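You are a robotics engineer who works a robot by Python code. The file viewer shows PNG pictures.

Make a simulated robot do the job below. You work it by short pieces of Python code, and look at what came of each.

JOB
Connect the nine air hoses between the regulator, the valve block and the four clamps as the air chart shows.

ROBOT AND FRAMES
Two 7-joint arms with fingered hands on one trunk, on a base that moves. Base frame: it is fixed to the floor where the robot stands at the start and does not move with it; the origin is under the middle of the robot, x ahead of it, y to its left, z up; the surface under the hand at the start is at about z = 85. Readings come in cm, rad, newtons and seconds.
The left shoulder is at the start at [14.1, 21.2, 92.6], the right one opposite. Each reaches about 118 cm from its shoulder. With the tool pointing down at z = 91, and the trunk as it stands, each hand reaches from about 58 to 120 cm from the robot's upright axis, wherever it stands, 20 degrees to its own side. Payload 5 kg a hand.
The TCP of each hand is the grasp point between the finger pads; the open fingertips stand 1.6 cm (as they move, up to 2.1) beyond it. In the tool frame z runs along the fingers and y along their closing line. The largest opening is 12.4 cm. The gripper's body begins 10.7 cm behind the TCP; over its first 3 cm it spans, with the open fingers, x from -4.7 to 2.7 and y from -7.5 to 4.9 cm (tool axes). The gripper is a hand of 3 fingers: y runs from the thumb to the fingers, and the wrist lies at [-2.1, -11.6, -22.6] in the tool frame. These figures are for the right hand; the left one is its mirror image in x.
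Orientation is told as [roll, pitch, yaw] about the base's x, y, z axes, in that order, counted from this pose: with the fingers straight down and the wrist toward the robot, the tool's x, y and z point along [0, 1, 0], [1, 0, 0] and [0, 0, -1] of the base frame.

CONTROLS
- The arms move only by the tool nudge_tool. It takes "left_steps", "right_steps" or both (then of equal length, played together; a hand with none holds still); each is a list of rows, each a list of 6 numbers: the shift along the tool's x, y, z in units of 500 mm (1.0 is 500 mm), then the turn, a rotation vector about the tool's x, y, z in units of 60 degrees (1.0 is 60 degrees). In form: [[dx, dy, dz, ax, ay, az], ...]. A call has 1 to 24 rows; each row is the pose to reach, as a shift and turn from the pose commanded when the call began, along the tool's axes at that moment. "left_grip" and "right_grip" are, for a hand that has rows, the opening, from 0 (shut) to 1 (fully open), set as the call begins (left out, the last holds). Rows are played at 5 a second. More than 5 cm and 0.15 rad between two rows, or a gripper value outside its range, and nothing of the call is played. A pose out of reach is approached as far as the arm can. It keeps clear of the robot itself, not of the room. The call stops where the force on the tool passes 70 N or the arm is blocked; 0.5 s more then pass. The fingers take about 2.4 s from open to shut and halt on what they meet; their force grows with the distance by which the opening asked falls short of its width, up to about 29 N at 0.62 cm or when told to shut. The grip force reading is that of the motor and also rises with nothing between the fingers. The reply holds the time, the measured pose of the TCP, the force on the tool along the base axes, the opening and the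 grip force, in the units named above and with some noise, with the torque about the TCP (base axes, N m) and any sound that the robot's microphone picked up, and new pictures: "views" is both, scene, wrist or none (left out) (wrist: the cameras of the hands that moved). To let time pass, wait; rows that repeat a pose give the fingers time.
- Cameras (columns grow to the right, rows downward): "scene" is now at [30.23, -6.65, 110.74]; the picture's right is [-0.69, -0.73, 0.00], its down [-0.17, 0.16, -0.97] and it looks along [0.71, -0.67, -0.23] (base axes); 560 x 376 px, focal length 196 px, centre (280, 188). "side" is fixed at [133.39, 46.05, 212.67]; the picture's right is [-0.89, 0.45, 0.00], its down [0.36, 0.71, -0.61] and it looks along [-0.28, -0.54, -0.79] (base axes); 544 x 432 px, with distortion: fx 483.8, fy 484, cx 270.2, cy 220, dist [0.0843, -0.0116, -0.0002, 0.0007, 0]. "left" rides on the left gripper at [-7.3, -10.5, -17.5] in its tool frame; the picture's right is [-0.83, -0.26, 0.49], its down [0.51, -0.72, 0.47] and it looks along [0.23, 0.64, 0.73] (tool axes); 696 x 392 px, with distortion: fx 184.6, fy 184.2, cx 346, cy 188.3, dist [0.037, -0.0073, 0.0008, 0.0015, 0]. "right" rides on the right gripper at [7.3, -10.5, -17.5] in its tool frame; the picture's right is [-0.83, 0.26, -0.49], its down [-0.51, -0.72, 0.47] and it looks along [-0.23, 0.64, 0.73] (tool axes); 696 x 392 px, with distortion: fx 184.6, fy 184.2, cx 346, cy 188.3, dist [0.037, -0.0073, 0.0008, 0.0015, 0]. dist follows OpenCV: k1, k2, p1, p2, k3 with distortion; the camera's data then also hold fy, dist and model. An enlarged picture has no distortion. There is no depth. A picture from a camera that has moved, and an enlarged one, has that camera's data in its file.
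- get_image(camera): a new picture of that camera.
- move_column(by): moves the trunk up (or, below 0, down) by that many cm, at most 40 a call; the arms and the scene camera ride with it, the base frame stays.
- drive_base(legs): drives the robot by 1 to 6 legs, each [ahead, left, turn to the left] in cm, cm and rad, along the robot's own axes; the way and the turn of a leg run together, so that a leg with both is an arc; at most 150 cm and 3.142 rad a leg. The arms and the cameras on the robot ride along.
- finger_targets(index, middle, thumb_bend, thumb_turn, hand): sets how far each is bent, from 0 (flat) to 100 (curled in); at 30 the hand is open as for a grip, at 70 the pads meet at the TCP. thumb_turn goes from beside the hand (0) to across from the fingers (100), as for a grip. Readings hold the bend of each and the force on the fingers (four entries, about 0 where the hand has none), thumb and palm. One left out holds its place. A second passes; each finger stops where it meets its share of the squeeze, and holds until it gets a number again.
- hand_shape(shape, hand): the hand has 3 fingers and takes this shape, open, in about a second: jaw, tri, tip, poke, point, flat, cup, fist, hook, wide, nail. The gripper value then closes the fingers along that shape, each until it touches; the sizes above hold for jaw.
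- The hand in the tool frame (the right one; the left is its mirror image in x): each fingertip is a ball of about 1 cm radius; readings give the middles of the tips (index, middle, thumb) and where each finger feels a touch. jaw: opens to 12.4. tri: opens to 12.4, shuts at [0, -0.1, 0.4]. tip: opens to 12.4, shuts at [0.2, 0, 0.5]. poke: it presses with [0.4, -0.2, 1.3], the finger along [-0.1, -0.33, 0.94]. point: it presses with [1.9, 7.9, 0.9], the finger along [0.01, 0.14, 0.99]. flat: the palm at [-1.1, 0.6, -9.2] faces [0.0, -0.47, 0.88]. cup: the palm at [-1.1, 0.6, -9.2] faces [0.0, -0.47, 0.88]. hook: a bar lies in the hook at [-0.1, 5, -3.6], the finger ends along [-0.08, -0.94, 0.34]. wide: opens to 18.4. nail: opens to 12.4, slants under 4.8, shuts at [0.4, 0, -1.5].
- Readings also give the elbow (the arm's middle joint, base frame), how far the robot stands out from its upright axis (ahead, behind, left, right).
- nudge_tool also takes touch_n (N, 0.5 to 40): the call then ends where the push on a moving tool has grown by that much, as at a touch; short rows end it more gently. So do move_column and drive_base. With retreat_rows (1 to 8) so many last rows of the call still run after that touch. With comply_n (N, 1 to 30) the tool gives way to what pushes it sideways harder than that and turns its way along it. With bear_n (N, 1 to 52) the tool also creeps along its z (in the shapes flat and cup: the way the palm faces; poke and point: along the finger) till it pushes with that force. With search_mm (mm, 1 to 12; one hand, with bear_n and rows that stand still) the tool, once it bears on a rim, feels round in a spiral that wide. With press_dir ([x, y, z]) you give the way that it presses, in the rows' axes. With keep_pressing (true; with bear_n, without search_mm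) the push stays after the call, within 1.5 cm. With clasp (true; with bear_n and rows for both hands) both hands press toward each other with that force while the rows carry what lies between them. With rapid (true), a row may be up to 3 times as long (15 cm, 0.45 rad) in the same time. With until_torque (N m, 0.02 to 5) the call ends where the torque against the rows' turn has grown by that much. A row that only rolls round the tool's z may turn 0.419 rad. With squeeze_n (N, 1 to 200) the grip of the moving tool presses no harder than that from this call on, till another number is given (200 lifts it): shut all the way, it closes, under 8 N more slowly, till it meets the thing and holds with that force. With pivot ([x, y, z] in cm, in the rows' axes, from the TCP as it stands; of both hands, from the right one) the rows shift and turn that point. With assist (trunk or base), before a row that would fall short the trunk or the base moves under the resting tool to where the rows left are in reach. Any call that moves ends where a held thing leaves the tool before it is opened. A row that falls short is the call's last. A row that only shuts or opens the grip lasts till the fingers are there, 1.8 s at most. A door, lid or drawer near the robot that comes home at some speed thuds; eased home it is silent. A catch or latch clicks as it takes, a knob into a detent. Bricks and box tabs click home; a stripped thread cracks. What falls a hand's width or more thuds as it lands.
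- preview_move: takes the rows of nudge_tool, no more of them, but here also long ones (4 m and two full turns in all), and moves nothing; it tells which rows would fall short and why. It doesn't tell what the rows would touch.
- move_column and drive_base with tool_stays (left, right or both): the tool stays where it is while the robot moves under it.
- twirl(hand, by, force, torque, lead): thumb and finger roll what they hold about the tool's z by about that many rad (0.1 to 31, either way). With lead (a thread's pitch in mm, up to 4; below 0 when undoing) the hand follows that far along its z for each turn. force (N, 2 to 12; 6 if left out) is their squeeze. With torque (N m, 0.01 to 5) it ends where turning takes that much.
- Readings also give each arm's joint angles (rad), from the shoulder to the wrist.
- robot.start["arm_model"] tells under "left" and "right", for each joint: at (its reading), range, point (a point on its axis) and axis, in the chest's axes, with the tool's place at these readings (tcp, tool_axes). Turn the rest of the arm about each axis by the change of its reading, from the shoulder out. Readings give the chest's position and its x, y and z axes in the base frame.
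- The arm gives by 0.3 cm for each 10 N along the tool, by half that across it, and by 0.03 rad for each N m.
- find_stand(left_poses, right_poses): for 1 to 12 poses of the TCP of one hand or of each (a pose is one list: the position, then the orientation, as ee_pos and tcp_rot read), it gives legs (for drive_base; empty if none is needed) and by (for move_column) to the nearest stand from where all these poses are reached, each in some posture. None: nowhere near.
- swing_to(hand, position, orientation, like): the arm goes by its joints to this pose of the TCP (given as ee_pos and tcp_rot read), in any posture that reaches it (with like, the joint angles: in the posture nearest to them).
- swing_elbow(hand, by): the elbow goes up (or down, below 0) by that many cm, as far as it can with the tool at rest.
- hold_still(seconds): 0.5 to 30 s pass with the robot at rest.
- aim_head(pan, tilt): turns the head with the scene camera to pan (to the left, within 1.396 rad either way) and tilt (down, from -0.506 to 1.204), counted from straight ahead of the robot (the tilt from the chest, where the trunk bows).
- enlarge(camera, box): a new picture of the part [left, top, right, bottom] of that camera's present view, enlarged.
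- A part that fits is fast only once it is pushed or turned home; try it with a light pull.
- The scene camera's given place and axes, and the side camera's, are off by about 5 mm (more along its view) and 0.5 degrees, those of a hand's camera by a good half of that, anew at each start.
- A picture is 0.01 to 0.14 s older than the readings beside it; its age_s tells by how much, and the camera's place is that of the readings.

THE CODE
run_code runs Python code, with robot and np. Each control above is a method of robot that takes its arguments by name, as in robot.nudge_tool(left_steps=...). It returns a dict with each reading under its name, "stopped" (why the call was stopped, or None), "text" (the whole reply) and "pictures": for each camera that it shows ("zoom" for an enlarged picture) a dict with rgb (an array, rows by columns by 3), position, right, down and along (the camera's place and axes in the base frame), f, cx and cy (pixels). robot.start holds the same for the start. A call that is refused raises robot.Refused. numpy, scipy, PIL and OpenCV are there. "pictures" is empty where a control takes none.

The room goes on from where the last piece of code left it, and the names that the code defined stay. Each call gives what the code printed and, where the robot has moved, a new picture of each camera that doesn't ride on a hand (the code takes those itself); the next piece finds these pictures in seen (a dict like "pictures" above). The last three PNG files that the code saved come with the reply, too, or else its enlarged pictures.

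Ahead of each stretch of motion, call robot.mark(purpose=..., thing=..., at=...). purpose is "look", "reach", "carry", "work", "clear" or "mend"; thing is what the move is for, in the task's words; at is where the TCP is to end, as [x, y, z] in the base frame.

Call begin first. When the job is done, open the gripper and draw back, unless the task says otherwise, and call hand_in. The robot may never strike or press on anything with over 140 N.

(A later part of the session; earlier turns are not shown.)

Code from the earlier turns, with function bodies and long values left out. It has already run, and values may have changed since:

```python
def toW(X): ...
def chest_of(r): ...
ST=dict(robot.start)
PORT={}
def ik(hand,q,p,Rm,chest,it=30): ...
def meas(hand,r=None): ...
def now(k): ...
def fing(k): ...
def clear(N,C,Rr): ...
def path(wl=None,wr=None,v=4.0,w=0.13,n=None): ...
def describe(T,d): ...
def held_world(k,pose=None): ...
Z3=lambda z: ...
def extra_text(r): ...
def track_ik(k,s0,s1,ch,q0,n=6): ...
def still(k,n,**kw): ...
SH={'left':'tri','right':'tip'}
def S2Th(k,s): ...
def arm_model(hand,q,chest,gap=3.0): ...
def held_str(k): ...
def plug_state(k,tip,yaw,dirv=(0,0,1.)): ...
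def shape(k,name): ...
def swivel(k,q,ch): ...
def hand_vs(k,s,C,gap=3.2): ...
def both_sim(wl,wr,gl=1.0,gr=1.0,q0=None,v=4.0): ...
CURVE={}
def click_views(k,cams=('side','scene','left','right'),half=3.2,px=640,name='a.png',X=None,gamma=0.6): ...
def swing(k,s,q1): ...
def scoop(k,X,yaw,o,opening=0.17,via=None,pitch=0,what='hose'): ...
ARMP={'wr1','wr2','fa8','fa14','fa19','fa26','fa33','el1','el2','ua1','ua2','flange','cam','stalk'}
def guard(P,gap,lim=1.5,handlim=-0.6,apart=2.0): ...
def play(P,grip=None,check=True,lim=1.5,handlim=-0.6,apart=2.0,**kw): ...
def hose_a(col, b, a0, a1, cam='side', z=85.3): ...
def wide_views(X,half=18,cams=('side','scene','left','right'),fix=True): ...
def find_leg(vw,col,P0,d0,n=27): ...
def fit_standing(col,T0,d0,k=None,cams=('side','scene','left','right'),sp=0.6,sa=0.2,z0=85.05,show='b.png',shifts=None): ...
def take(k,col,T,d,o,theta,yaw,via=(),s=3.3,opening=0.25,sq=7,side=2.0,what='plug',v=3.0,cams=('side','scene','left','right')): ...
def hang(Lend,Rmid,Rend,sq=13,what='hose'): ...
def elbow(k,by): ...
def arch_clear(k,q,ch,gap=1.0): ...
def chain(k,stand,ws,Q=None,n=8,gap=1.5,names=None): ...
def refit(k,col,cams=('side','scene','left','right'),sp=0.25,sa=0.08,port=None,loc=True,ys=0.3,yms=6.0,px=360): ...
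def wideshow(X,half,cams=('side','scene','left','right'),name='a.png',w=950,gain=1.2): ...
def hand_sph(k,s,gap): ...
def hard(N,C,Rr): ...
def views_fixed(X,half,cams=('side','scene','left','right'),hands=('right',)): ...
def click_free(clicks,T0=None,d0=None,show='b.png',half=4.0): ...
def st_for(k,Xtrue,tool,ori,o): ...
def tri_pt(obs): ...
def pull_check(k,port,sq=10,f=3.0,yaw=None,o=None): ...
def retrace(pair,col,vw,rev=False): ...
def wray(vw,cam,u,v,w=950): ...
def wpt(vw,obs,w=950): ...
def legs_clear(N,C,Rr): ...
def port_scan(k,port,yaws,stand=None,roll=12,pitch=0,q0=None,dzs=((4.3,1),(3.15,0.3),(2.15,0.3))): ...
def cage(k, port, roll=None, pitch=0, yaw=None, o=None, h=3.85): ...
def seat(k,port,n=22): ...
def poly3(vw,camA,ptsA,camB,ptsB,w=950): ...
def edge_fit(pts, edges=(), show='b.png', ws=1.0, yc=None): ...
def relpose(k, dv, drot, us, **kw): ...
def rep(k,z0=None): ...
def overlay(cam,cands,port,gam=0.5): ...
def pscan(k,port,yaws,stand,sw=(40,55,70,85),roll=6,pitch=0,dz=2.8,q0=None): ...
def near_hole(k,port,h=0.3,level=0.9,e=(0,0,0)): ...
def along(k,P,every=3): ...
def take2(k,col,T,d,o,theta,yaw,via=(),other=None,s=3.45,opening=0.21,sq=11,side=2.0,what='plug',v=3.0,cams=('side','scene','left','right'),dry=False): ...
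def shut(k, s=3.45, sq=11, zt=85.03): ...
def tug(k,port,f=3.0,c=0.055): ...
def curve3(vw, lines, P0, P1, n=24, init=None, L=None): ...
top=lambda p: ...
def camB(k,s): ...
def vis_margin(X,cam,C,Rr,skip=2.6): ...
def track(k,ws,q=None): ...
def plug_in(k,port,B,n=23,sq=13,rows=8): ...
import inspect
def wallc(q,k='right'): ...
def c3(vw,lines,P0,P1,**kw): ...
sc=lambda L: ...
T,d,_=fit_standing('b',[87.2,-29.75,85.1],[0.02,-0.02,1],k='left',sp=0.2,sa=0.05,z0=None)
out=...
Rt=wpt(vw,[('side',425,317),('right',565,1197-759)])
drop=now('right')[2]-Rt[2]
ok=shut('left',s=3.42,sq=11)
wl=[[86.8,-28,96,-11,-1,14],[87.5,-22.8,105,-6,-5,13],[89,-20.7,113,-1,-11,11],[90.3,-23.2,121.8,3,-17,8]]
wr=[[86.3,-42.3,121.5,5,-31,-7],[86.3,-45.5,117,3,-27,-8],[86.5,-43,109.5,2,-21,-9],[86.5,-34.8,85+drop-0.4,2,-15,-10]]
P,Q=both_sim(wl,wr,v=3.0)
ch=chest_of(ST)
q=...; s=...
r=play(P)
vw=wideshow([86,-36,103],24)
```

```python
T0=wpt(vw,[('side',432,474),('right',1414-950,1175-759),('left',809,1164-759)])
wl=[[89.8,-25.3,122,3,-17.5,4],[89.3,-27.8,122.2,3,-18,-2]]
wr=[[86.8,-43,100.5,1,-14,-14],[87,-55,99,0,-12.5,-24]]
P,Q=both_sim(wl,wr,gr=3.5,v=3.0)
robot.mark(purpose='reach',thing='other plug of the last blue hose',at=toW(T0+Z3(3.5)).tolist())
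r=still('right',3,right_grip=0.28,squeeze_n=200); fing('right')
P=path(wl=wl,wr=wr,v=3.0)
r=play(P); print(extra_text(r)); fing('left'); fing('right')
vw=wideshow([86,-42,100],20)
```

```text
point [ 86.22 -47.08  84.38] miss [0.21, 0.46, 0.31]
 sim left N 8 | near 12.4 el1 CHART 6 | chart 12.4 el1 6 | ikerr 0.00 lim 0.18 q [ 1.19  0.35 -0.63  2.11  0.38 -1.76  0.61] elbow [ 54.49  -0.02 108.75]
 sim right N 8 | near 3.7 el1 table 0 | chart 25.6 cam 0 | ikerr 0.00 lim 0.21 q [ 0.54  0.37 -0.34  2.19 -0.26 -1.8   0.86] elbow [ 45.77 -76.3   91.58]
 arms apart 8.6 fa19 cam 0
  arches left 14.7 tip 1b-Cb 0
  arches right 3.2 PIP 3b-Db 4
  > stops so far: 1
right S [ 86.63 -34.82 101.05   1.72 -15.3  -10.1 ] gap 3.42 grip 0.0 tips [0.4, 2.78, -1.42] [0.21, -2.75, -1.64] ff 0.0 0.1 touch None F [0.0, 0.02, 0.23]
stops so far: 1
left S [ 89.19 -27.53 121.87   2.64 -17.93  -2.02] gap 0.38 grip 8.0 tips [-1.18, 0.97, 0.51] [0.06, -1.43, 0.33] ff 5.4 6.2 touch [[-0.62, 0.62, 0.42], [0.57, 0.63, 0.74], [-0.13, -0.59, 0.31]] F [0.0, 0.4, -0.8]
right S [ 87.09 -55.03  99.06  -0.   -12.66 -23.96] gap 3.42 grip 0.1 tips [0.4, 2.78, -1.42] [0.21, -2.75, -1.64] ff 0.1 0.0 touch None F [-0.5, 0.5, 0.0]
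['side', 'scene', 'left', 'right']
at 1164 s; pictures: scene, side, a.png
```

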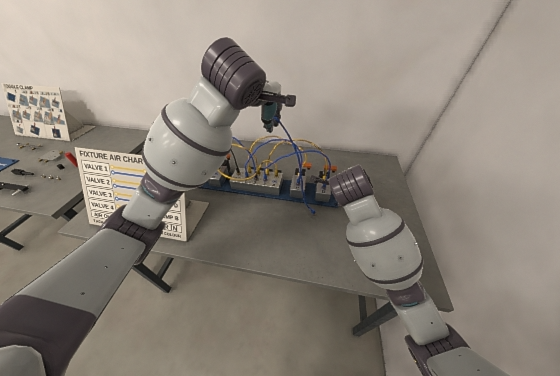

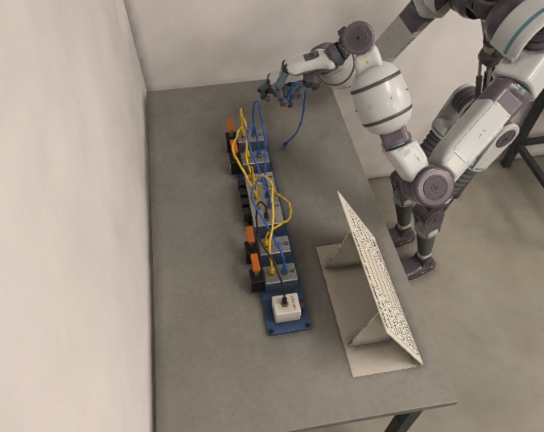

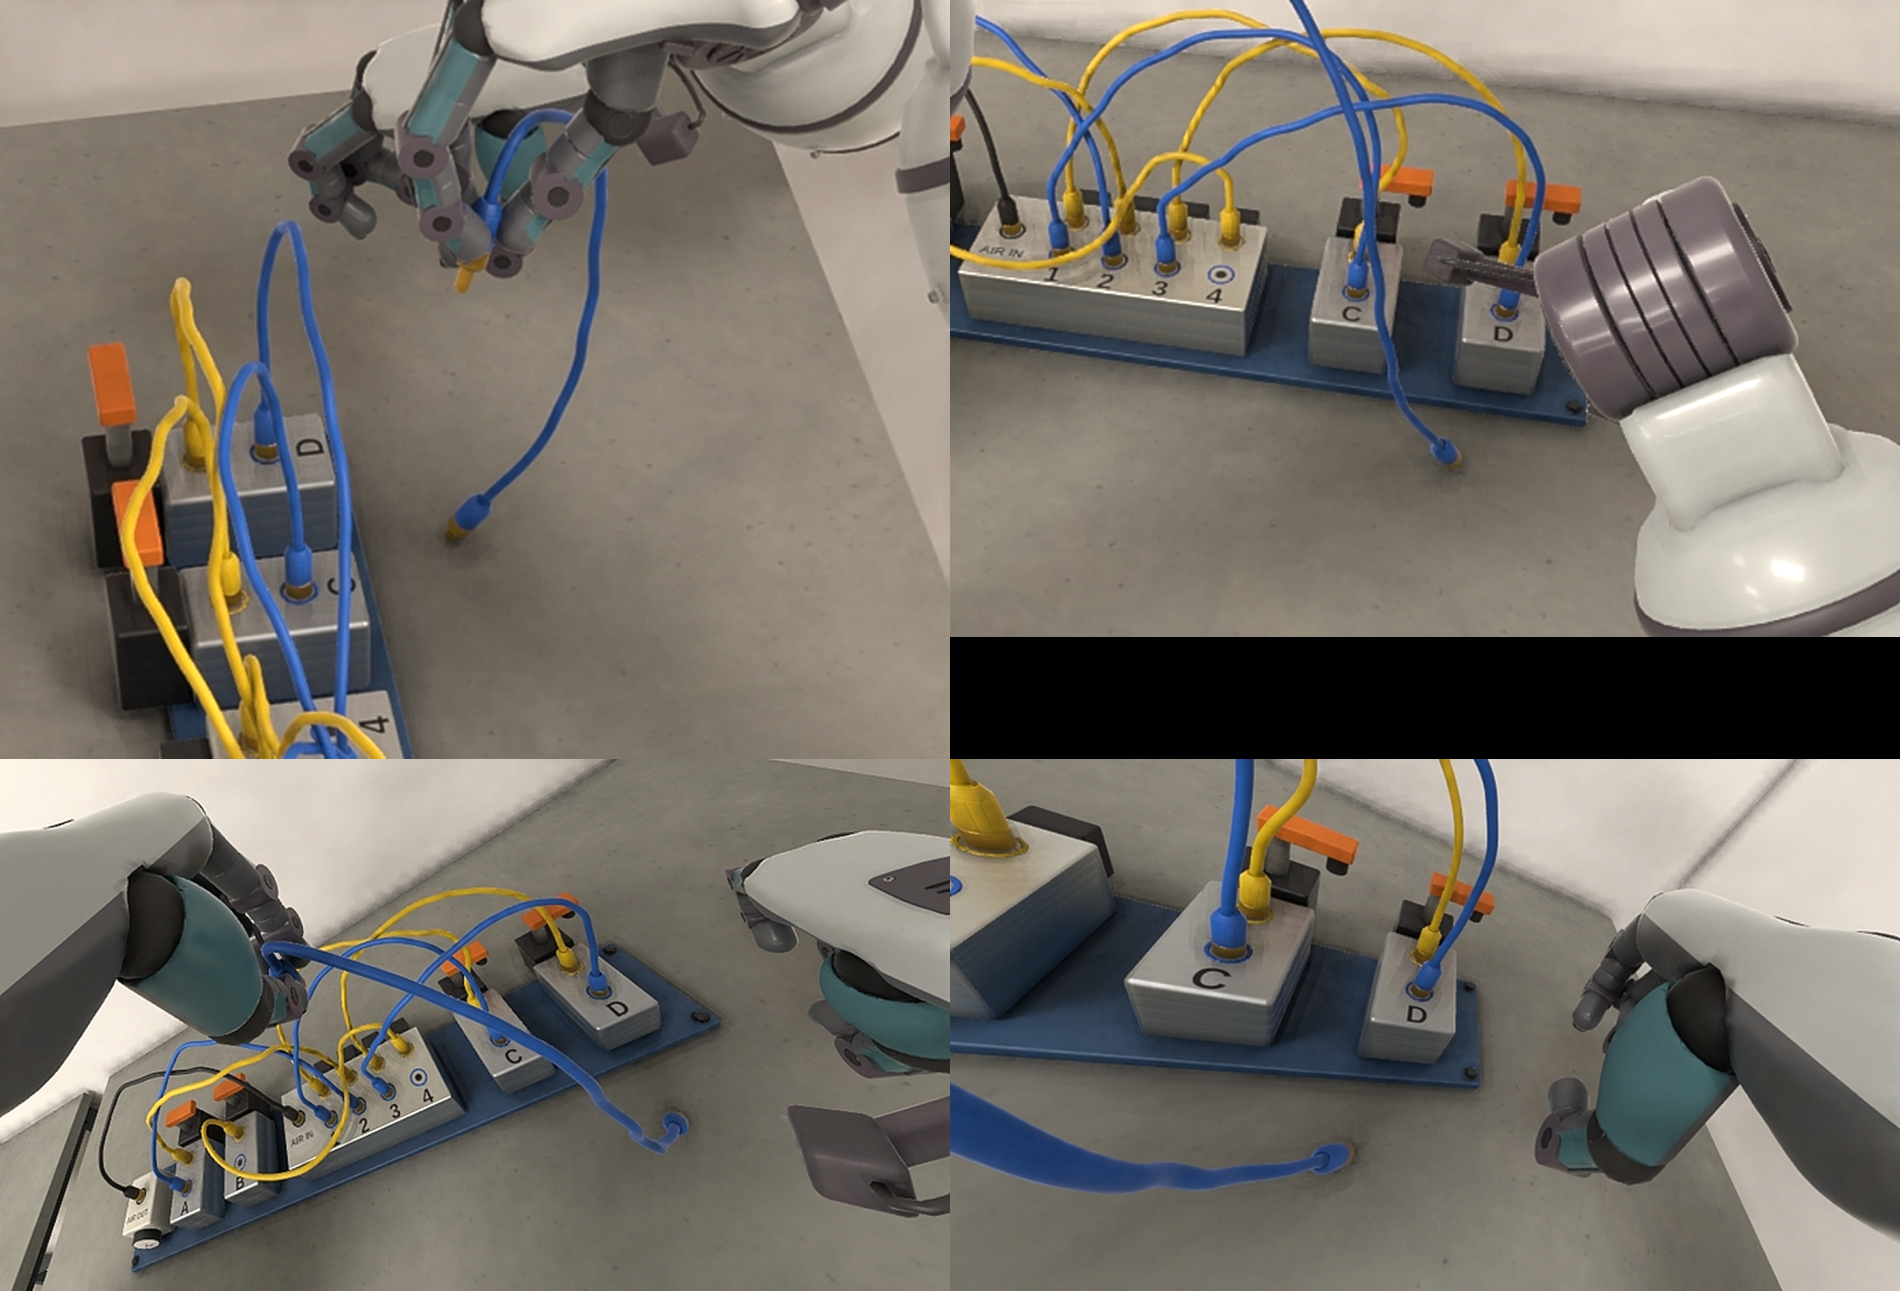

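```python
T0=wpt(vw,[('side',447,541),('scene',1460-950,467),('left',681,1118-759),('right',1354-950,1152-759)])
U0=wpt(vw,[('side',485,499),('scene',1438-950,444),('left',672,1131-759),('right',1320-950,1163-759)])
print(describe(T0,(U0-T0)/np.linalg.norm(U0-T0)))
Tl,dl=held_world('left',meas('left')); top_l=Tl+4.5*dl
ini=[U0,[80.5,-42,92],[78,-40,100],[79,-38,112],[82,-35,122],[86,-31,126],top_l]
lines={'side':[(485,499),(515,475),(548,440),(578,365),(594,290),(600,200),(597,150),(570,118),(535,120),(505,155),(490,200)],
'scene':[(u-950,v) for u,v in [(1438,444),(1410,415),(1392,370),(1378,300),(1368,220),(1355,130),(1330,60),(1297,0)]],
'left':[(u,v-759) for u,v in [(672,1131),(660,1148),(638,1130),(600,1092),(540,1048),(460,1005),(380,972),(300,950),(268,948)]]}
CH=c3(vw,lines,U0,top_l,init=ini,L=46.5); print(np.round(CH[::3],1).tolist())
print('Rcam',camB('right',now('right')) if 'camB' in globals() else None)
```

```text
point [ 86.6  -45.99  84.53] miss [0.04, 0.13, 0.21, 0.11]
point [ 84.77 -43.97  89.18] miss [0.16, 0.12, 0.38, 0.17]
tip [ 86.6  -45.99  84.53] dir [-0.34  0.38  0.86] elev 59.6 az 132.2
cost 8.5 length 45.8
[[84.8, -44.0, 89.2], [83.9, -42.8, 91.8], [82.8, -41.7, 94.3], [81.9, -41.1, 97.1], [81.4, -40.4, 99.9], [81.1, -39.7, 102.8], [80.9, -39.2, 105.8], [80.9, -38.7, 108.7], [81.0, -38.2, 111.6], [81.2, -37.5, 114.6], [81.6, -36.7, 117.4], [82.6, -35.4, 119.9], [83.8, -33.8, 122.1], [85.2, -31.9, 123.9], [86.8, -29.7, 125.1], [88.5, -28.1, 123.8]]
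Rcam [ 77.44 -43.13 112.39]
at 1164 s; pictures: none, as the robot has not moved
```

```python
shape('right','tri'); fing('right')
wl=[[91.8,-31.3,122.9,3,-18,0]]
wr=[[83.8,-54,94.5,1,-17,-25]]
P,Q=both_sim(wl,wr,gr=6,v=2.0)
def vs_curve(k,P,C,gap=3.0):
    q=np.array(ST[k+'_joint angles']); ch=chest_of(ST); out=[]
    for p,Rm in P[k]:
        q,e=ik(k,q,p,Rm,ch); N_,C_,R_=arm_model(k,q,ch,gap); D=np.linalg.norm(C_[:,None]-C[None],axis=2).min(1)-R_-0.3; j=np.argmin(D); out.append((round(float(D[j]),1),N_[j]))
    return out
print(vs_curve('right',P,CH))
r=play(P,grip={'right':0.21}); print(extra_text(r)); fing('left'); fing('right')
vw=wideshow([86,-42,100],20)
```

```text
right S [ 87.67 -55.66  97.29  -0.   -12.66 -23.96] gap 11.46 grip 0.1 tips [1.11, 6.81, 0.47] [0.15, -6.99, 0.27] ff 0.1 0.0 touch None F [-0.1, -0.5, 0.1]
 sim left N 4 | near 11.6 el1 CHART 3 | chart 11.6 el1 3 | ikerr 0.00 lim 0.23 q [ 1.25  0.28 -0.69  2.03  0.32 -1.77  0.66] elbow [ 57.17  -3.13 110.21]
 sim right N 4 | near 6.1 fa33 table 0 | chart 38.9 cam 3 | ikerr 0.00 lim 0.22 q [ 0.43  0.37 -0.41  2.25 -0.42 -1.73  0.94] elbow [ 40.86 -76.64  89.94]
 arms apart 17.1 tIP cam 0
  arches left 13.6 tip 3y-Dy 3
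  arches right 7.9 PIP 3b-Db 0
[(4.2, 'cam'), (5.2, 'cam'), (6.4, 'cam'), (7.0, 'cam')]
stops so far: 1
left S [ 91.9  -31.06 122.72   2.81 -18.22  -0.24] gap 0.38 grip 7.6 tips [-1.18, 0.97, 0.51] [0.06, -1.43, 0.33] ff 5.4 6.1 touch [[-0.63, 0.57, 0.37], [0.6, 0.62, 0.73], [0.05, -0.57, 0.27]] F [-0.2, 0.7, -0.7]
right S [ 83.91 -54.    94.6    1.15 -16.9  -25.11] gap 6.05 grip 0.1 tips [1.19, 4.0, 0.5] [0.01, -3.68, 0.28] ff 0.0 0.0 touch None F [-0.2, 0.0, -0.2]
['side', 'scene', 'left', 'right']
at 1168 s; pictures: scene, side, a.png
```

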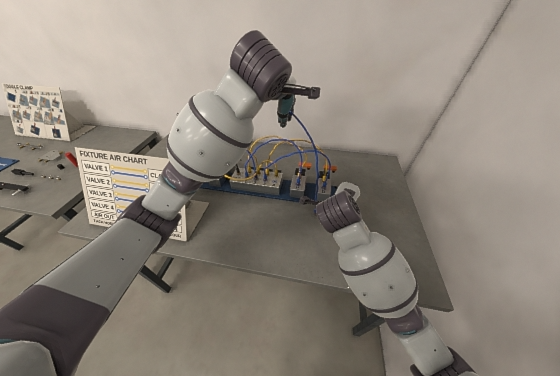

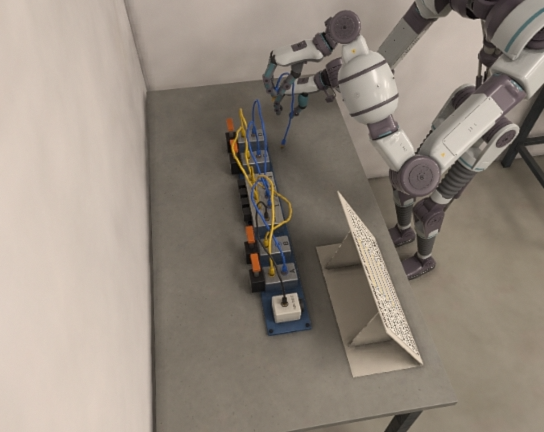

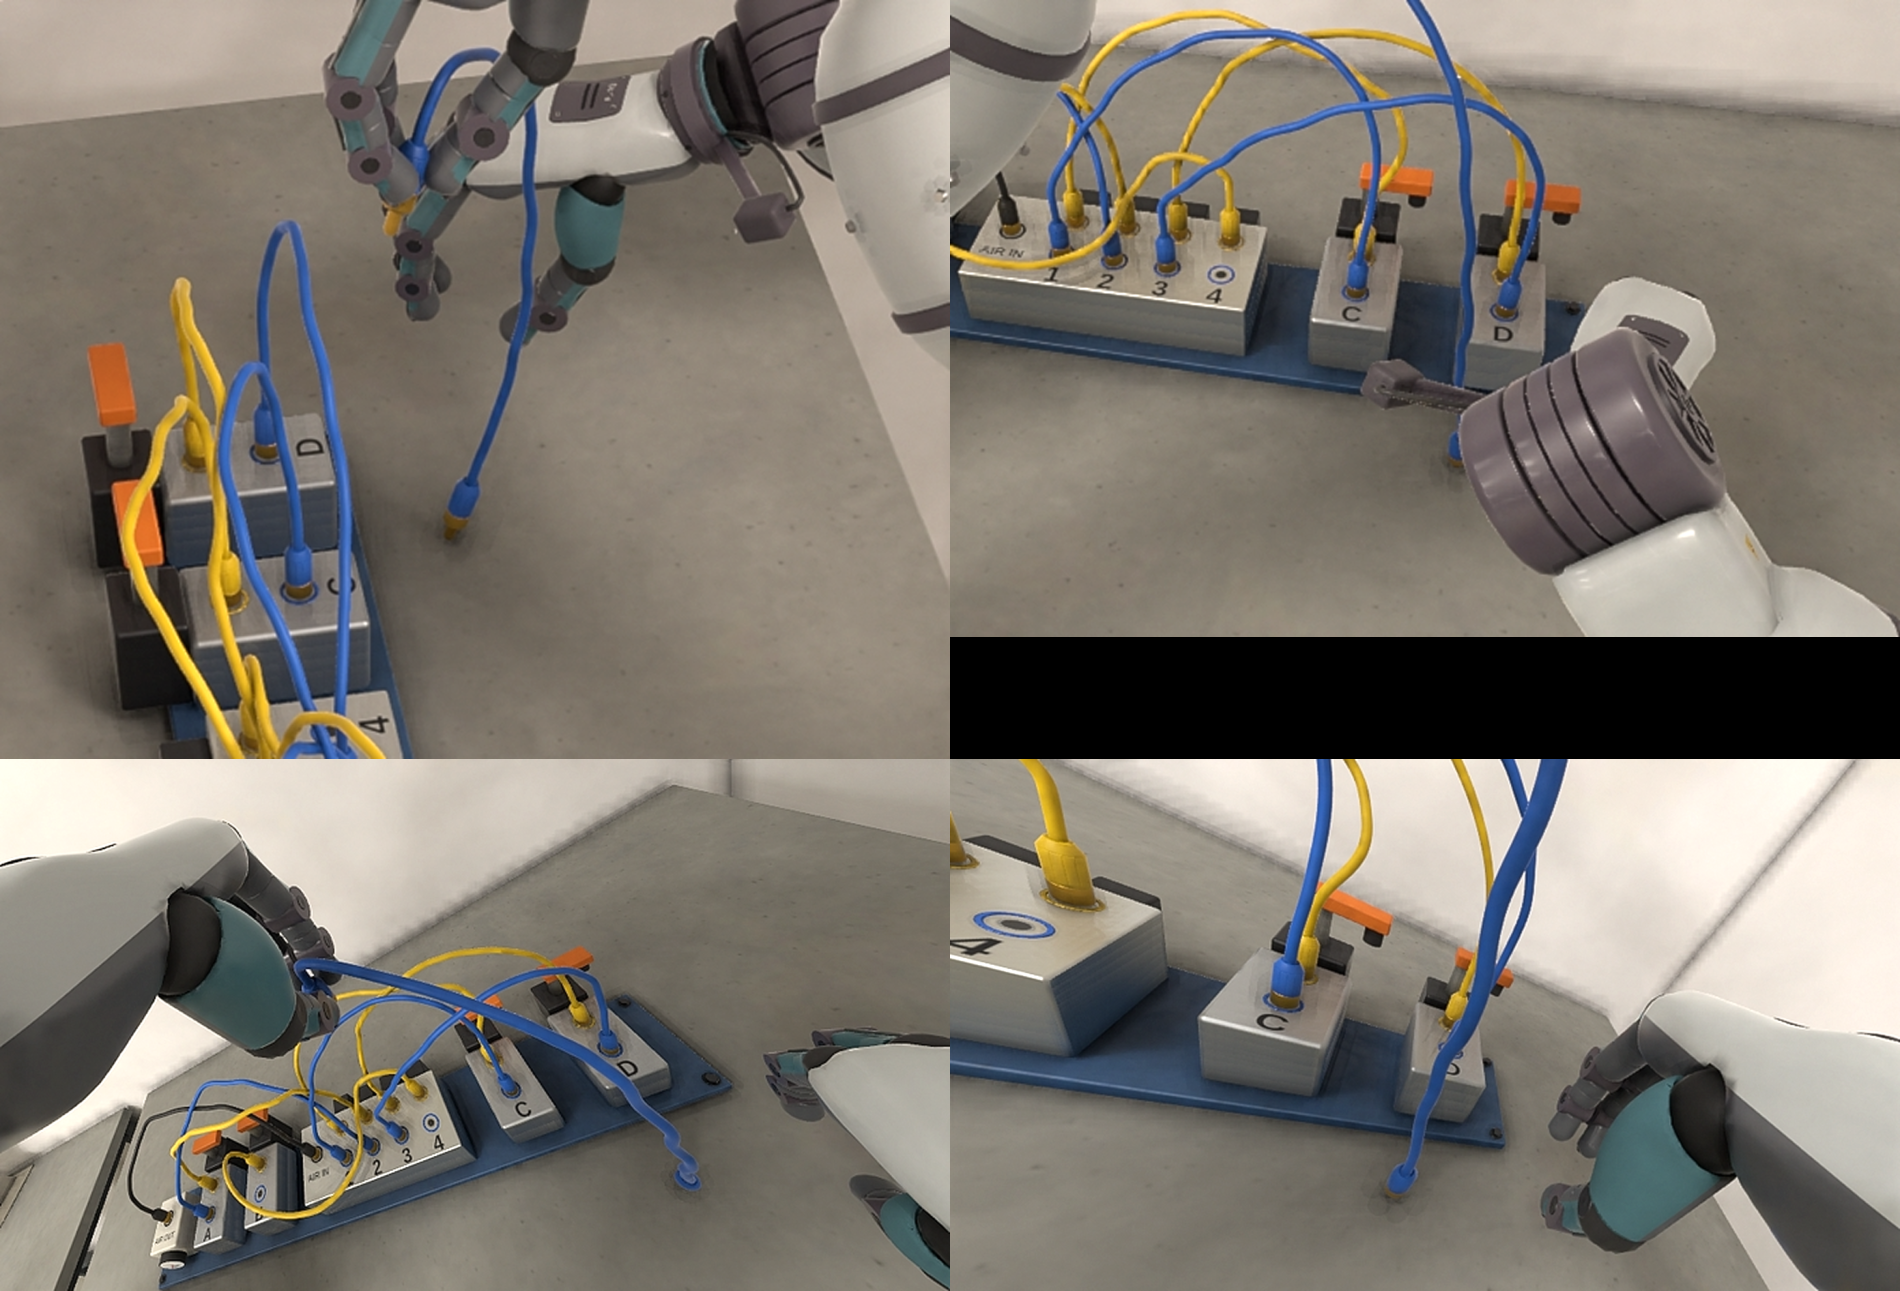

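```python
T0=wpt(vw,[('side',447,540),('right',1391-950,1199-759)])
U0=wpt(vw,[('side',469,483),('left',686,1172-759),('right',1409-950,1168-759)])
T,d,oc=fit_standing('b',T0,U0-T0,k='right',sp=0.25,sa=0.08); print(oc)
for yaw in (-20,-30):
    take2('right','b',T,d,oc,76,yaw,v=1.7,s=3.5,what='other plug of the last blue hose',dry=True)
```

```text
point [ 86.46 -45.86  84.47] miss [0.2, 0.2]
point [ 85.7  -45.52  89.37] miss [0.2, 0.19, 0.15]
left ports [] shift [0. 0. 0.] | vs cmd [-0.11  0.32 -0.29]
right ports ['4b'] shift [ 0.01 -0.01  0.01] | vs cmd [ 0.1   0.05 -0.01]
scene ports ['4b'] shift [-0.01  0.07  0.01]
tip [ 86.47 -45.89  84.92] dir [-0.19  0.1   0.98] elev 77.5 az 153.5 | side 0.28/0.82 left 0.19/0.62 right 0.21/0.69
[ 0.1   0.05 -0.01]
grasp [ 85.7 -45.6  88.3  12.5 -12.5 -19.7]
 sim right N 8 | near 2.5 mtip table 7 | chart 35.5 cam 7 | ikerr 0.00 lim 0.26 q [ 0.38  0.3  -0.42  2.13 -0.29 -1.46  1.04] elbow [ 38.54 -74.21  88.68]
 arms apart 18.4 fa14 cam 1
  arches right 6.9 PIP 3b-Db 7
grasp [ 85.7 -45.6  88.3  14.8 -12.5 -30.2]
 sim right N 8 | near 2.5 mtip table 7 | chart 33.7 cam 7 | ikerr 0.00 lim 0.26 q [ 0.38  0.24 -0.43  2.11 -0.43 -1.53  1.16] elbow [ 38.01 -71.19  87.92]
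 arms apart 17.2 fa19 cam 4
  arches right 7.0 PIP 3b-Db 7
at 1168 s; pictures: b.png
```

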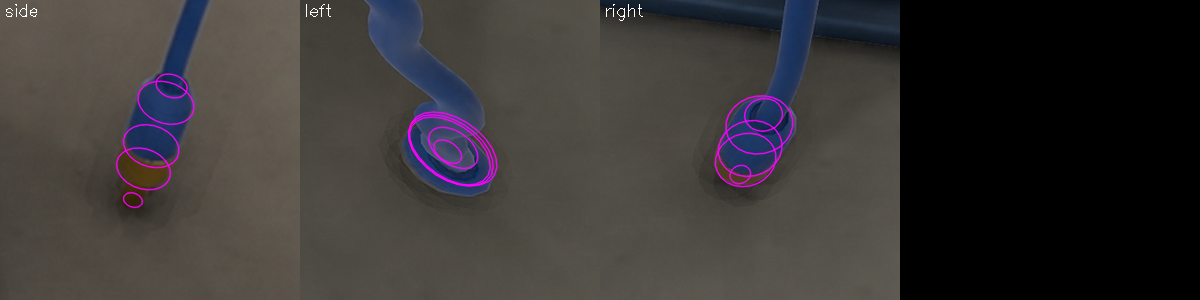

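```python
take2('right','b',T,d,oc,76,-36,v=1.7,s=3.5,what='other plug of the last blue hose',dry=True)
take2('right','b',T,d,oc,76,-36,v=1.7,s=3.55,what='other plug of the last blue hose')
```

```text
grasp [ 85.7 -45.6  88.3  16.2 -12.4 -36.5]
 sim right N 8 | near 2.4 mtip table 7 | chart 32.7 cam 7 | ikerr 0.00 lim 0.27 q [ 0.39  0.2  -0.44  2.09 -0.51 -1.58  1.23] elbow [ 37.85 -69.35  87.6 ]
 arms apart 16.5 fa19 cam 4
  arches right 7.2 PIP 3b-Db 7
grasp [ 85.7 -45.6  88.4  16.2 -12.4 -36.5]
 sim right N 8 | near 2.5 mtip table 7 | chart 32.7 cam 7 | ikerr 0.00 lim 0.27 q [ 0.39  0.2  -0.44  2.09 -0.51 -1.58  1.23] elbow [ 37.86 -69.34  87.6 ]
 arms apart 16.5 fa19 cam 4
  arches right 7.2 PIP 3b-Db 7
right S [ 85.93 -45.48  88.54  16.1  -12.49 -36.34] gap 2.45 grip 0.1 tips [1.09, 2.34, 0.49] [-0.01, -2.37, 0.37] ff 0.0 0.1 touch None F [-0.8, -0.3, 0.3]
right ports ['4b'] shift [-0.01 -0.01 -0.02] | vs cmd [0.32 0.   0.13]
left ports [] shift [0. 0. 0.] | vs cmd [-0.13  0.21 -0.11]
right tip [ 86.53 -46.09  84.79] dir [-0.2   0.13  0.97] elev 75.9 az 146.7 | side 0.24/0.82 left 0.18/0.62 right 0.18/0.57
   in hand: theta 74.6 yawmis -1.7 pinch at 3.78 offset [-0.14 -0.21 -0.03] | moved [-0.17 -0.16 -0.26]
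at 1170 s; pictures: scene, side, a.png
```

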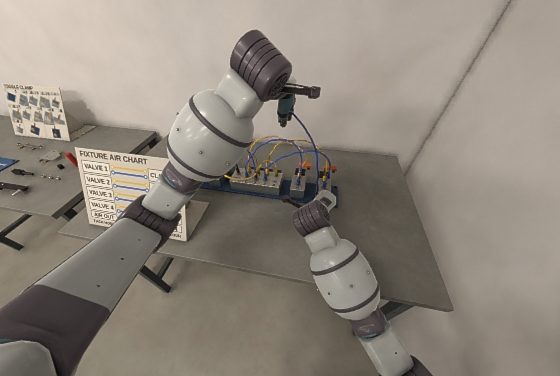

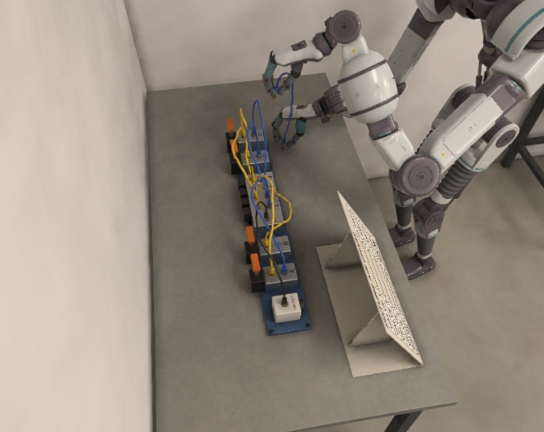

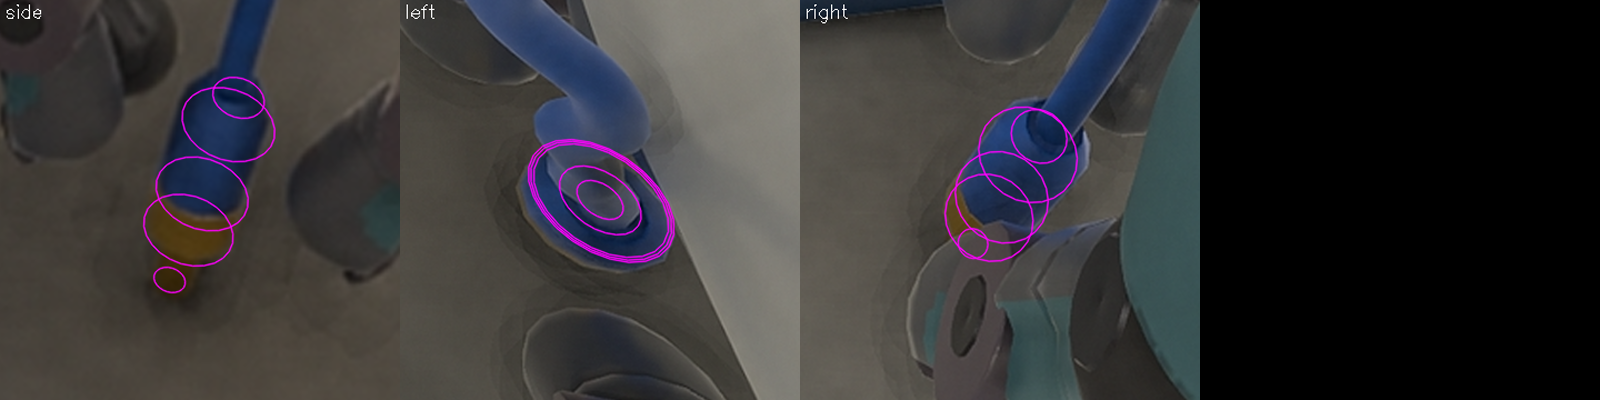

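```python
ok=shut('right',s=3.5,sq=10); print(ok)
print(held_str('left'))
for yaw in (0,12,24,36,48):
    s=plug_state('left',PORT['4b']+Z3(1.2),yaw); s2=plug_state('left',PORT['4b']+Z3(-1.2),yaw); print(yaw,np.round(s,1),[(key,hand_vs('left',s,CURVE[key],gap=1.0)) for key in CURVE if hand_vs('left',s,CURVE[key],gap=1.0)[0]<1])
    q,e=track_ik('left',now('left'),s2,chest_of(ST),np.array(ST['left_joint angles'])); print('    ',clear(*arm_model('left',q,chest_of(ST),1.0)),np.round(q,2))
```

```text
off (tool) [-0.15 -0.21  0.01]
  > stops so far: 1
right S [ 85.93 -45.49  88.53  16.1  -12.49 -36.34] gap 0.39 grip 7.3 tips [1.38, 0.96, 0.46] [0.06, -1.38, 0.3] ff 4.2 6.8 touch [[0.65, 0.71, 0.4], [-0.57, 0.52, 0.66], [0.14, -0.5, 0.36]] F [-0.03, -0.09, 0.23]
   sank -88.53 F [-0.   -0.09  0.23] M [-0.01 -0.01  0.02] [4.2, 3.5, 0.0, 0.0, 6.8, 0.0] [[1.38, 0.96, 0.46], [-1.27, 1.15, 0.42], [0.06, -1.38, 0.3]]
True
in hand: theta 78.8 yawmis -0.1 pinch at 3.42 offset [-0.  0. -0.]
0 [ 96.6 -26.4  95.8 -11.2   0.1   0. ] [(('3y', 'Dy'), (-0.2, 'MCP')), (('4y', 'By'), (-0.7, 'mmid')), (('1b', 'Cb'), (-0.1, 'palm1'))]
     ((0.6, 'DIP', 'plug4y'), (5.6, 'fa19')) [ 0.94  0.34 -0.62  1.65  0.52 -1.34  0.55]
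12 [ 96.6 -26.4  95.8 -11.2   0.1  12. ] [(('3y', 'Dy'), (0.2, 'MCP')), (('4y', 'By'), (-0.6, 'mPIP')), (('1b', 'Cb'), (0.3, 'palm1'))]
     ((0.4, 'DIP', 'plug4y'), (7.7, 'fa19')) [ 0.92  0.3  -0.63  1.69  0.36 -1.42  0.76]
24 [ 96.6 -26.4  95.8 -11.2   0.1  24. ] [(('3y', 'Dy'), (0.6, 'prox')), (('4y', 'By'), (-0.9, 'mPIP')), (('1b', 'Cb'), (0.9, 'palm1')), (('3b', 'Db'), (0.8, 'mDIP'))]
     ((0.3, 'DIP', 'plug4y'), (9.9, 'fa19')) [ 0.9   0.26 -0.64  1.7   0.2  -1.51  0.95]
36 [ 96.6 -26.4  95.8 -11.2   0.1  36. ] [(('3y', 'Dy'), (0.8, 'PIP')), (('4y', 'By'), (-1.1, 'mPIP')), (('3b', 'Db'), (0.1, 'mmid'))]
     ((0.3, 'mDIP', 'plug3b'), (11.6, 'fa33')) [ 0.9   0.22 -0.65  1.69  0.06 -1.61  1.12]
48 [ 96.6 -26.4  95.8 -11.2   0.1  48. ] [(('3y', 'Dy'), (0.7, 'PIP')), (('4y', 'By'), (-0.7, 'mPIP')), (('3b', 'Db'), (-0.7, 'mmid'))]
     ((0.1, 'mDIP', 'plug3b'), (12.9, 'fa33')) [ 0.91  0.16 -0.66  1.66 -0.06 -1.72  1.28]
at 1172 s; pictures: scene, side
```

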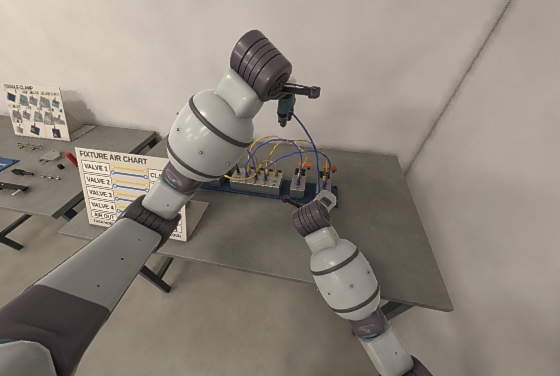

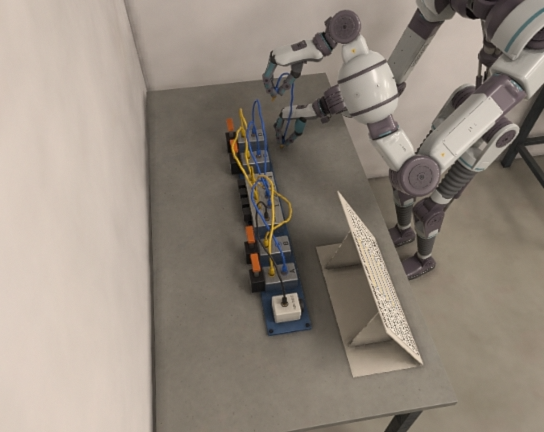

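```python
YL=24
sL=plug_state('left',PORT['4b']+Z3(1.3)+np.array([-7,-0.5,0]),YL)
wl=[[89,-28.5,113,0,-14,8],[87.3,-27,102,-7,-6,18],sL]
wr=[[86,-47,92,15,-12,-30],[87.3,-51.5,94.3,13,-11,-20],[88.5,-54,94.3,11,-10,-11]]
P,Q=both_sim(wl,wr,v=3.0); print(wallc(Q['right']),camB('right',np.array(wr[-1])))
robot.mark(purpose='carry',thing='last blue hose to valve 4',at=S2Th('left',sL)[0].tolist())
r=play(P); print(extra_text(r)); fing('left'); fing('right')
vw=wideshow([93,-36,100],22,name='b.png')
click_views('left',cams=('side','scene','right'))
```

```text
sim left N 11 | near 4.6 mtip valve 10 | chart 11.7 el1 0 | ikerr 0.00 lim 0.23 q [ 0.84  0.32 -0.63  1.92  0.2  -1.64  0.99] elbow [44.12 -3.75 96.71]
 sim right N 11 | near 2.6 mtip table 0 | chart 32.8 cam 0 | ikerr 0.00 lim 0.31 q [ 0.44  0.47 -0.24  2.18  0.09 -1.47  0.84] elbow [ 42.12 -81.79  92.29]
 arms apart 7.2 cam cam 7
  arches left 1.6 PIP 3b-Db 10
  arches right 5.8 PIP 3b-Db 6
3.965184103077945 [ 75.57 -47.67 111.13]
stops so far: 1
left S [ 89.64 -27.12  95.76 -11.46   0.11  23.76] gap 0.33 grip 7.7 tips [-1.25, 0.99, 0.48] [0.06, -1.43, 0.33] ff 5.0 6.9 touch [[-0.6, 0.72, 0.35], [0.58, 0.51, 0.77], [-0.01, -0.54, 0.37]] F [0.0, -0.5, 0.1]
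right S [ 88.69 -53.93  94.18  10.89 -10.2  -10.9 ] gap 0.17 grip 10.5 tips [1.3, 0.9, 0.51] [0.06, -1.38, 0.3] ff 8.1 10.4 touch [[0.59, 0.63, 0.41], [-0.55, 0.7, 0.87], [0.01, -0.5, 0.39]] F [0.2, -0.6, -0.1]
['side', 'scene', 'left', 'right']
left ports [] shift [0. 0. 0.] | vs cmd [-0.06 -0.06 -0.03]
right ports ['4b'] shift [-0.02 -0.02 -0.04] | vs cmd [ 0.17  0.05 -0.02]
scene ports ['Bb'] shift [-0.03  0.06  0.01]
['side', 'scene', 'right']
at 1175 s; pictures: scene, side, b.png, a.png
```

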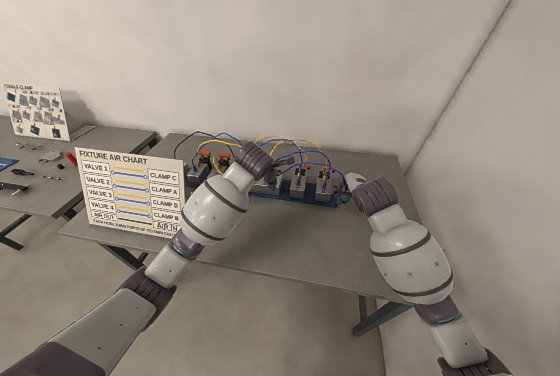

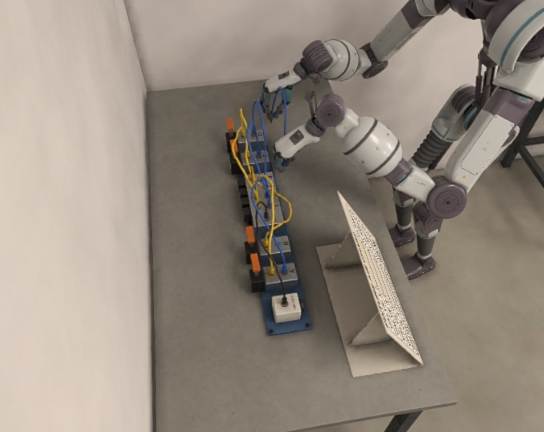

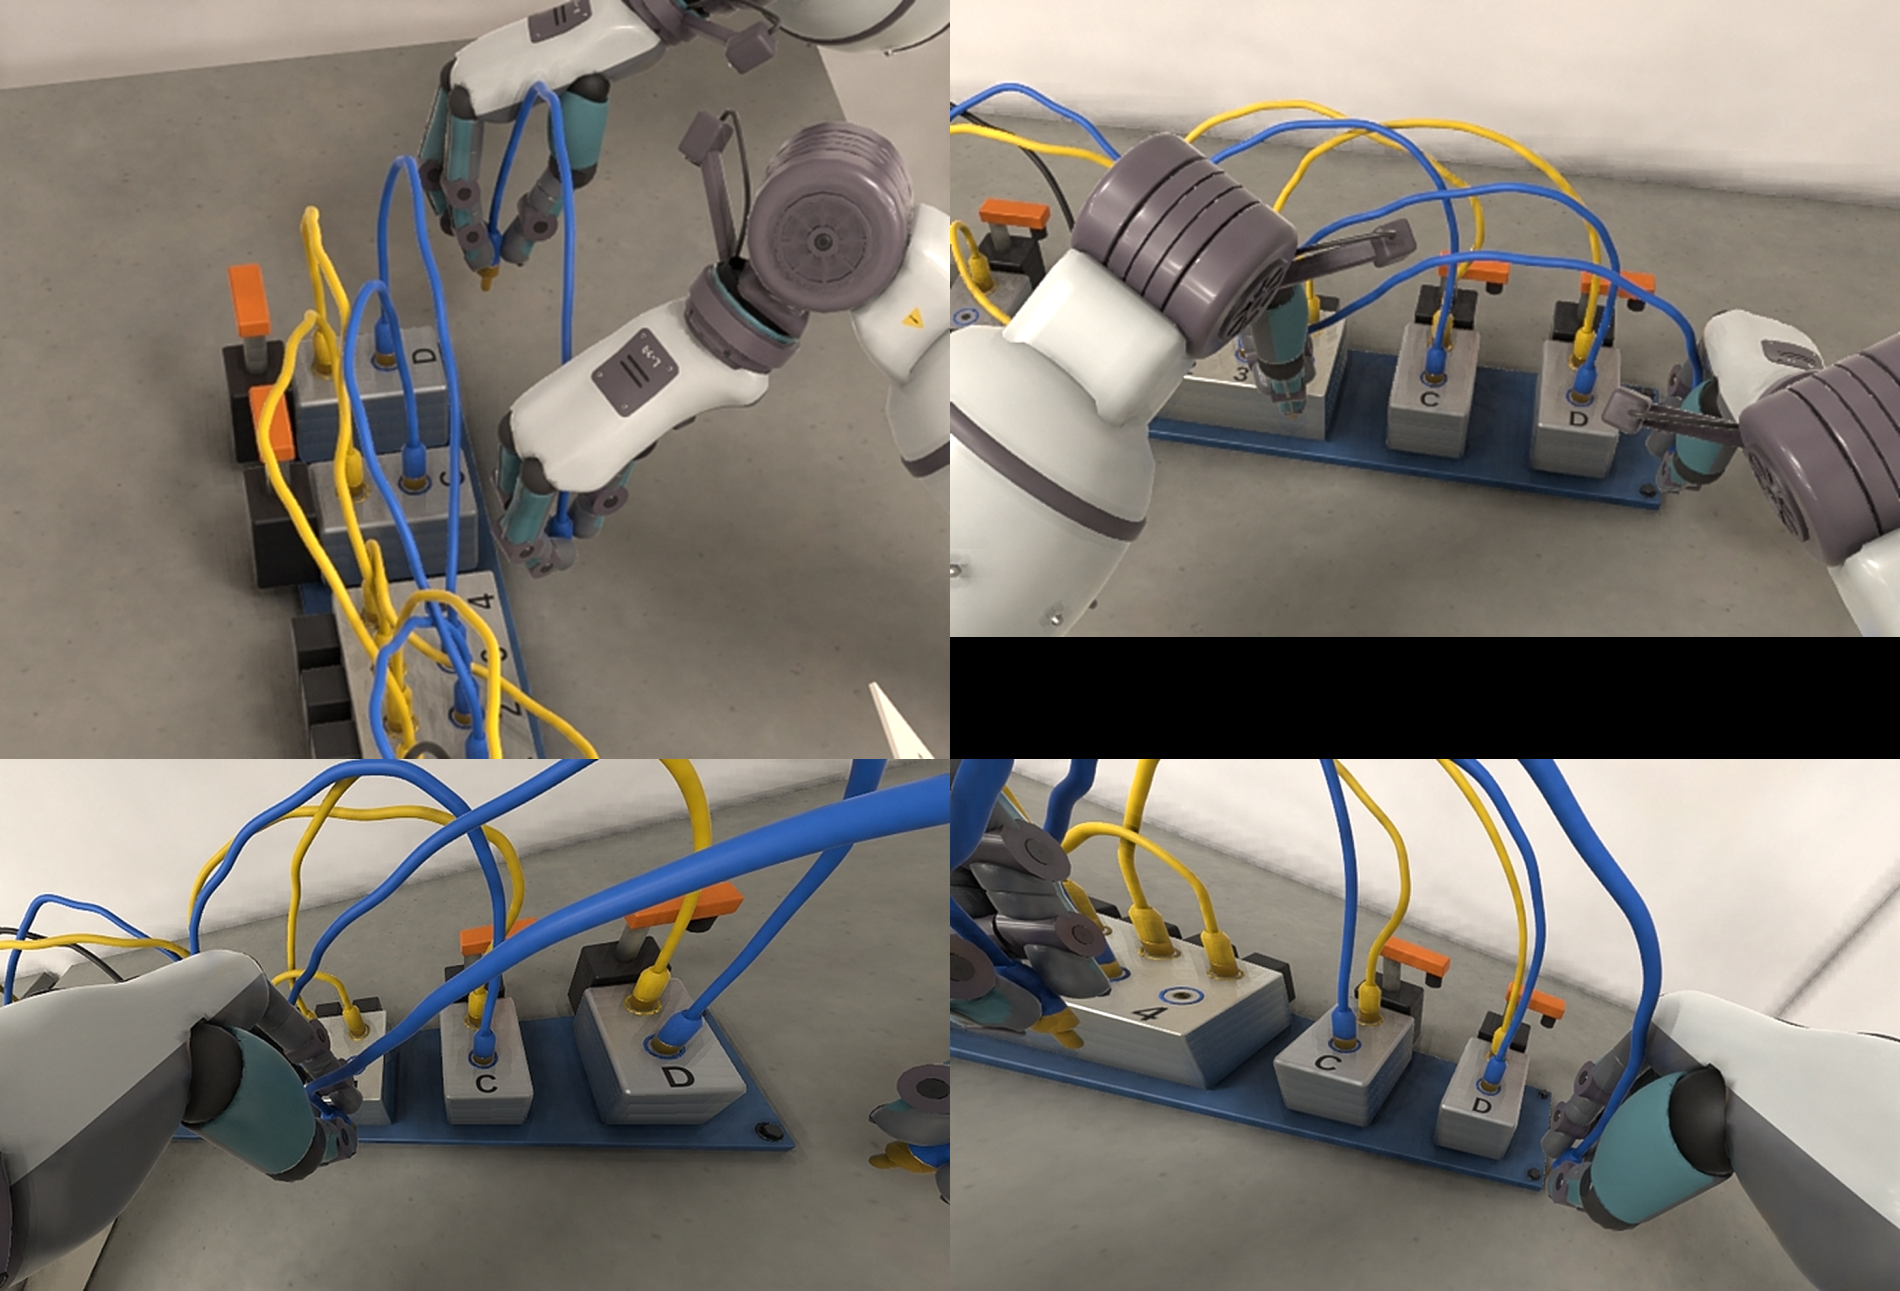

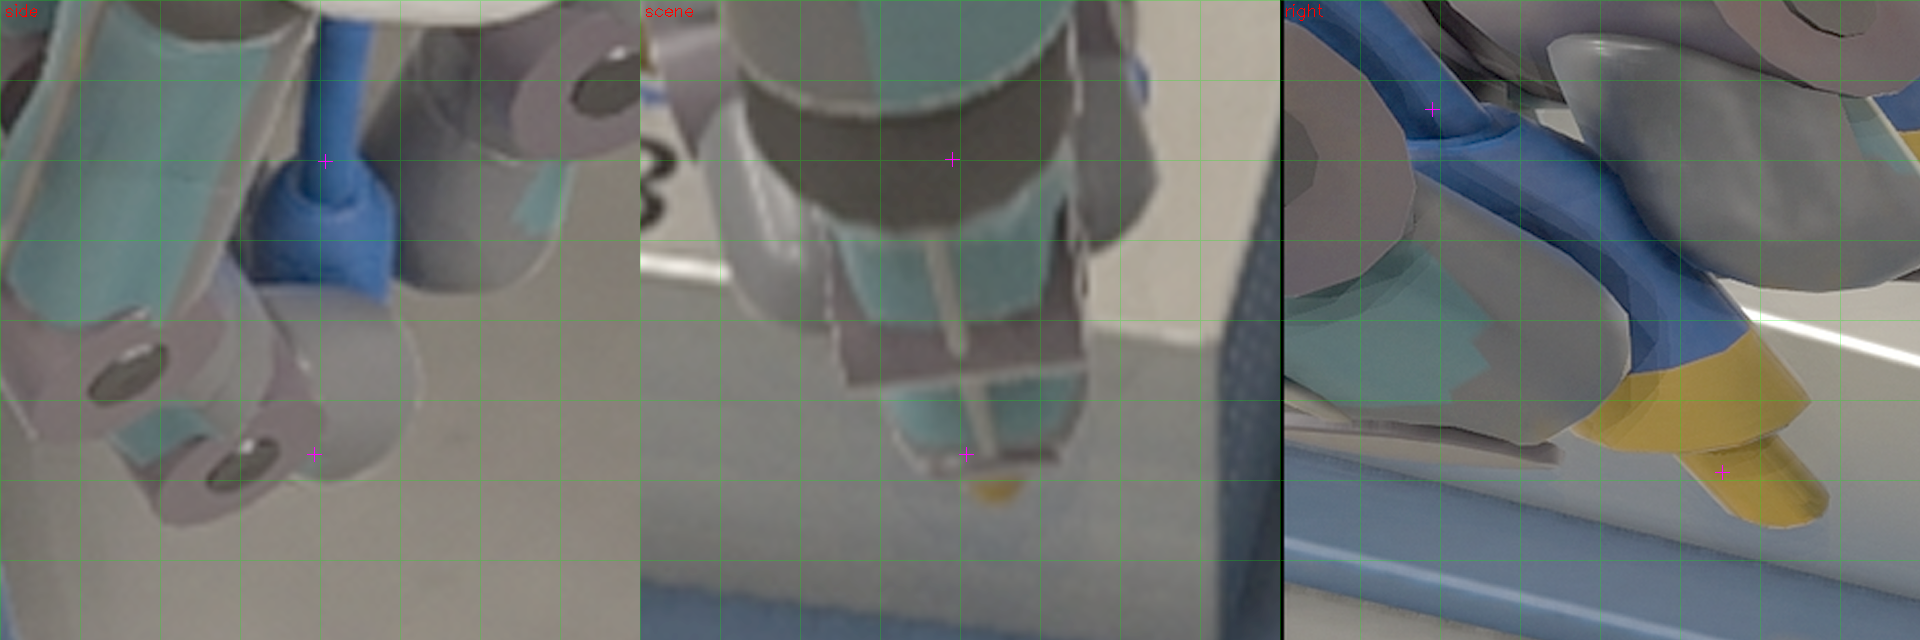

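```python
T,d=edge_fit([('scene',0.33,356,472),('right',0.33,494,489),('side',4.5,328,192),('right',4.5,168,126)],ws=0.3)
s=plug_state('left',PORT['4b']+Z3(1.1),YL); print(np.round(s,2), now('left'))
click_views('right',cams=('side','left','right'))
```

```text
left tip [ 89.58 -27.35  92.19] dir [-0.    0.11  0.99] elev 83.5 az 90.8 | in hand: theta 84.5 yawmis 2.5 pinch at 3.65 offset [ 0.05  0.04 -0.  ] | sd [0.11 0.07 0.09] chi 3.0
[ 96.6  -26.49  95.89  -5.51  -2.55  24.  ] [ 89.64 -27.12  95.76 -11.46   0.11  23.76]
right ports ['4b'] shift [-0.02 -0.02 -0.04] | vs cmd [ 0.17  0.05 -0.02]
left ports [] shift [0. 0. 0.] | vs cmd [-0.06 -0.06 -0.03]
['side', 'right']
at 1175 s; pictures: b.png, a.png
```

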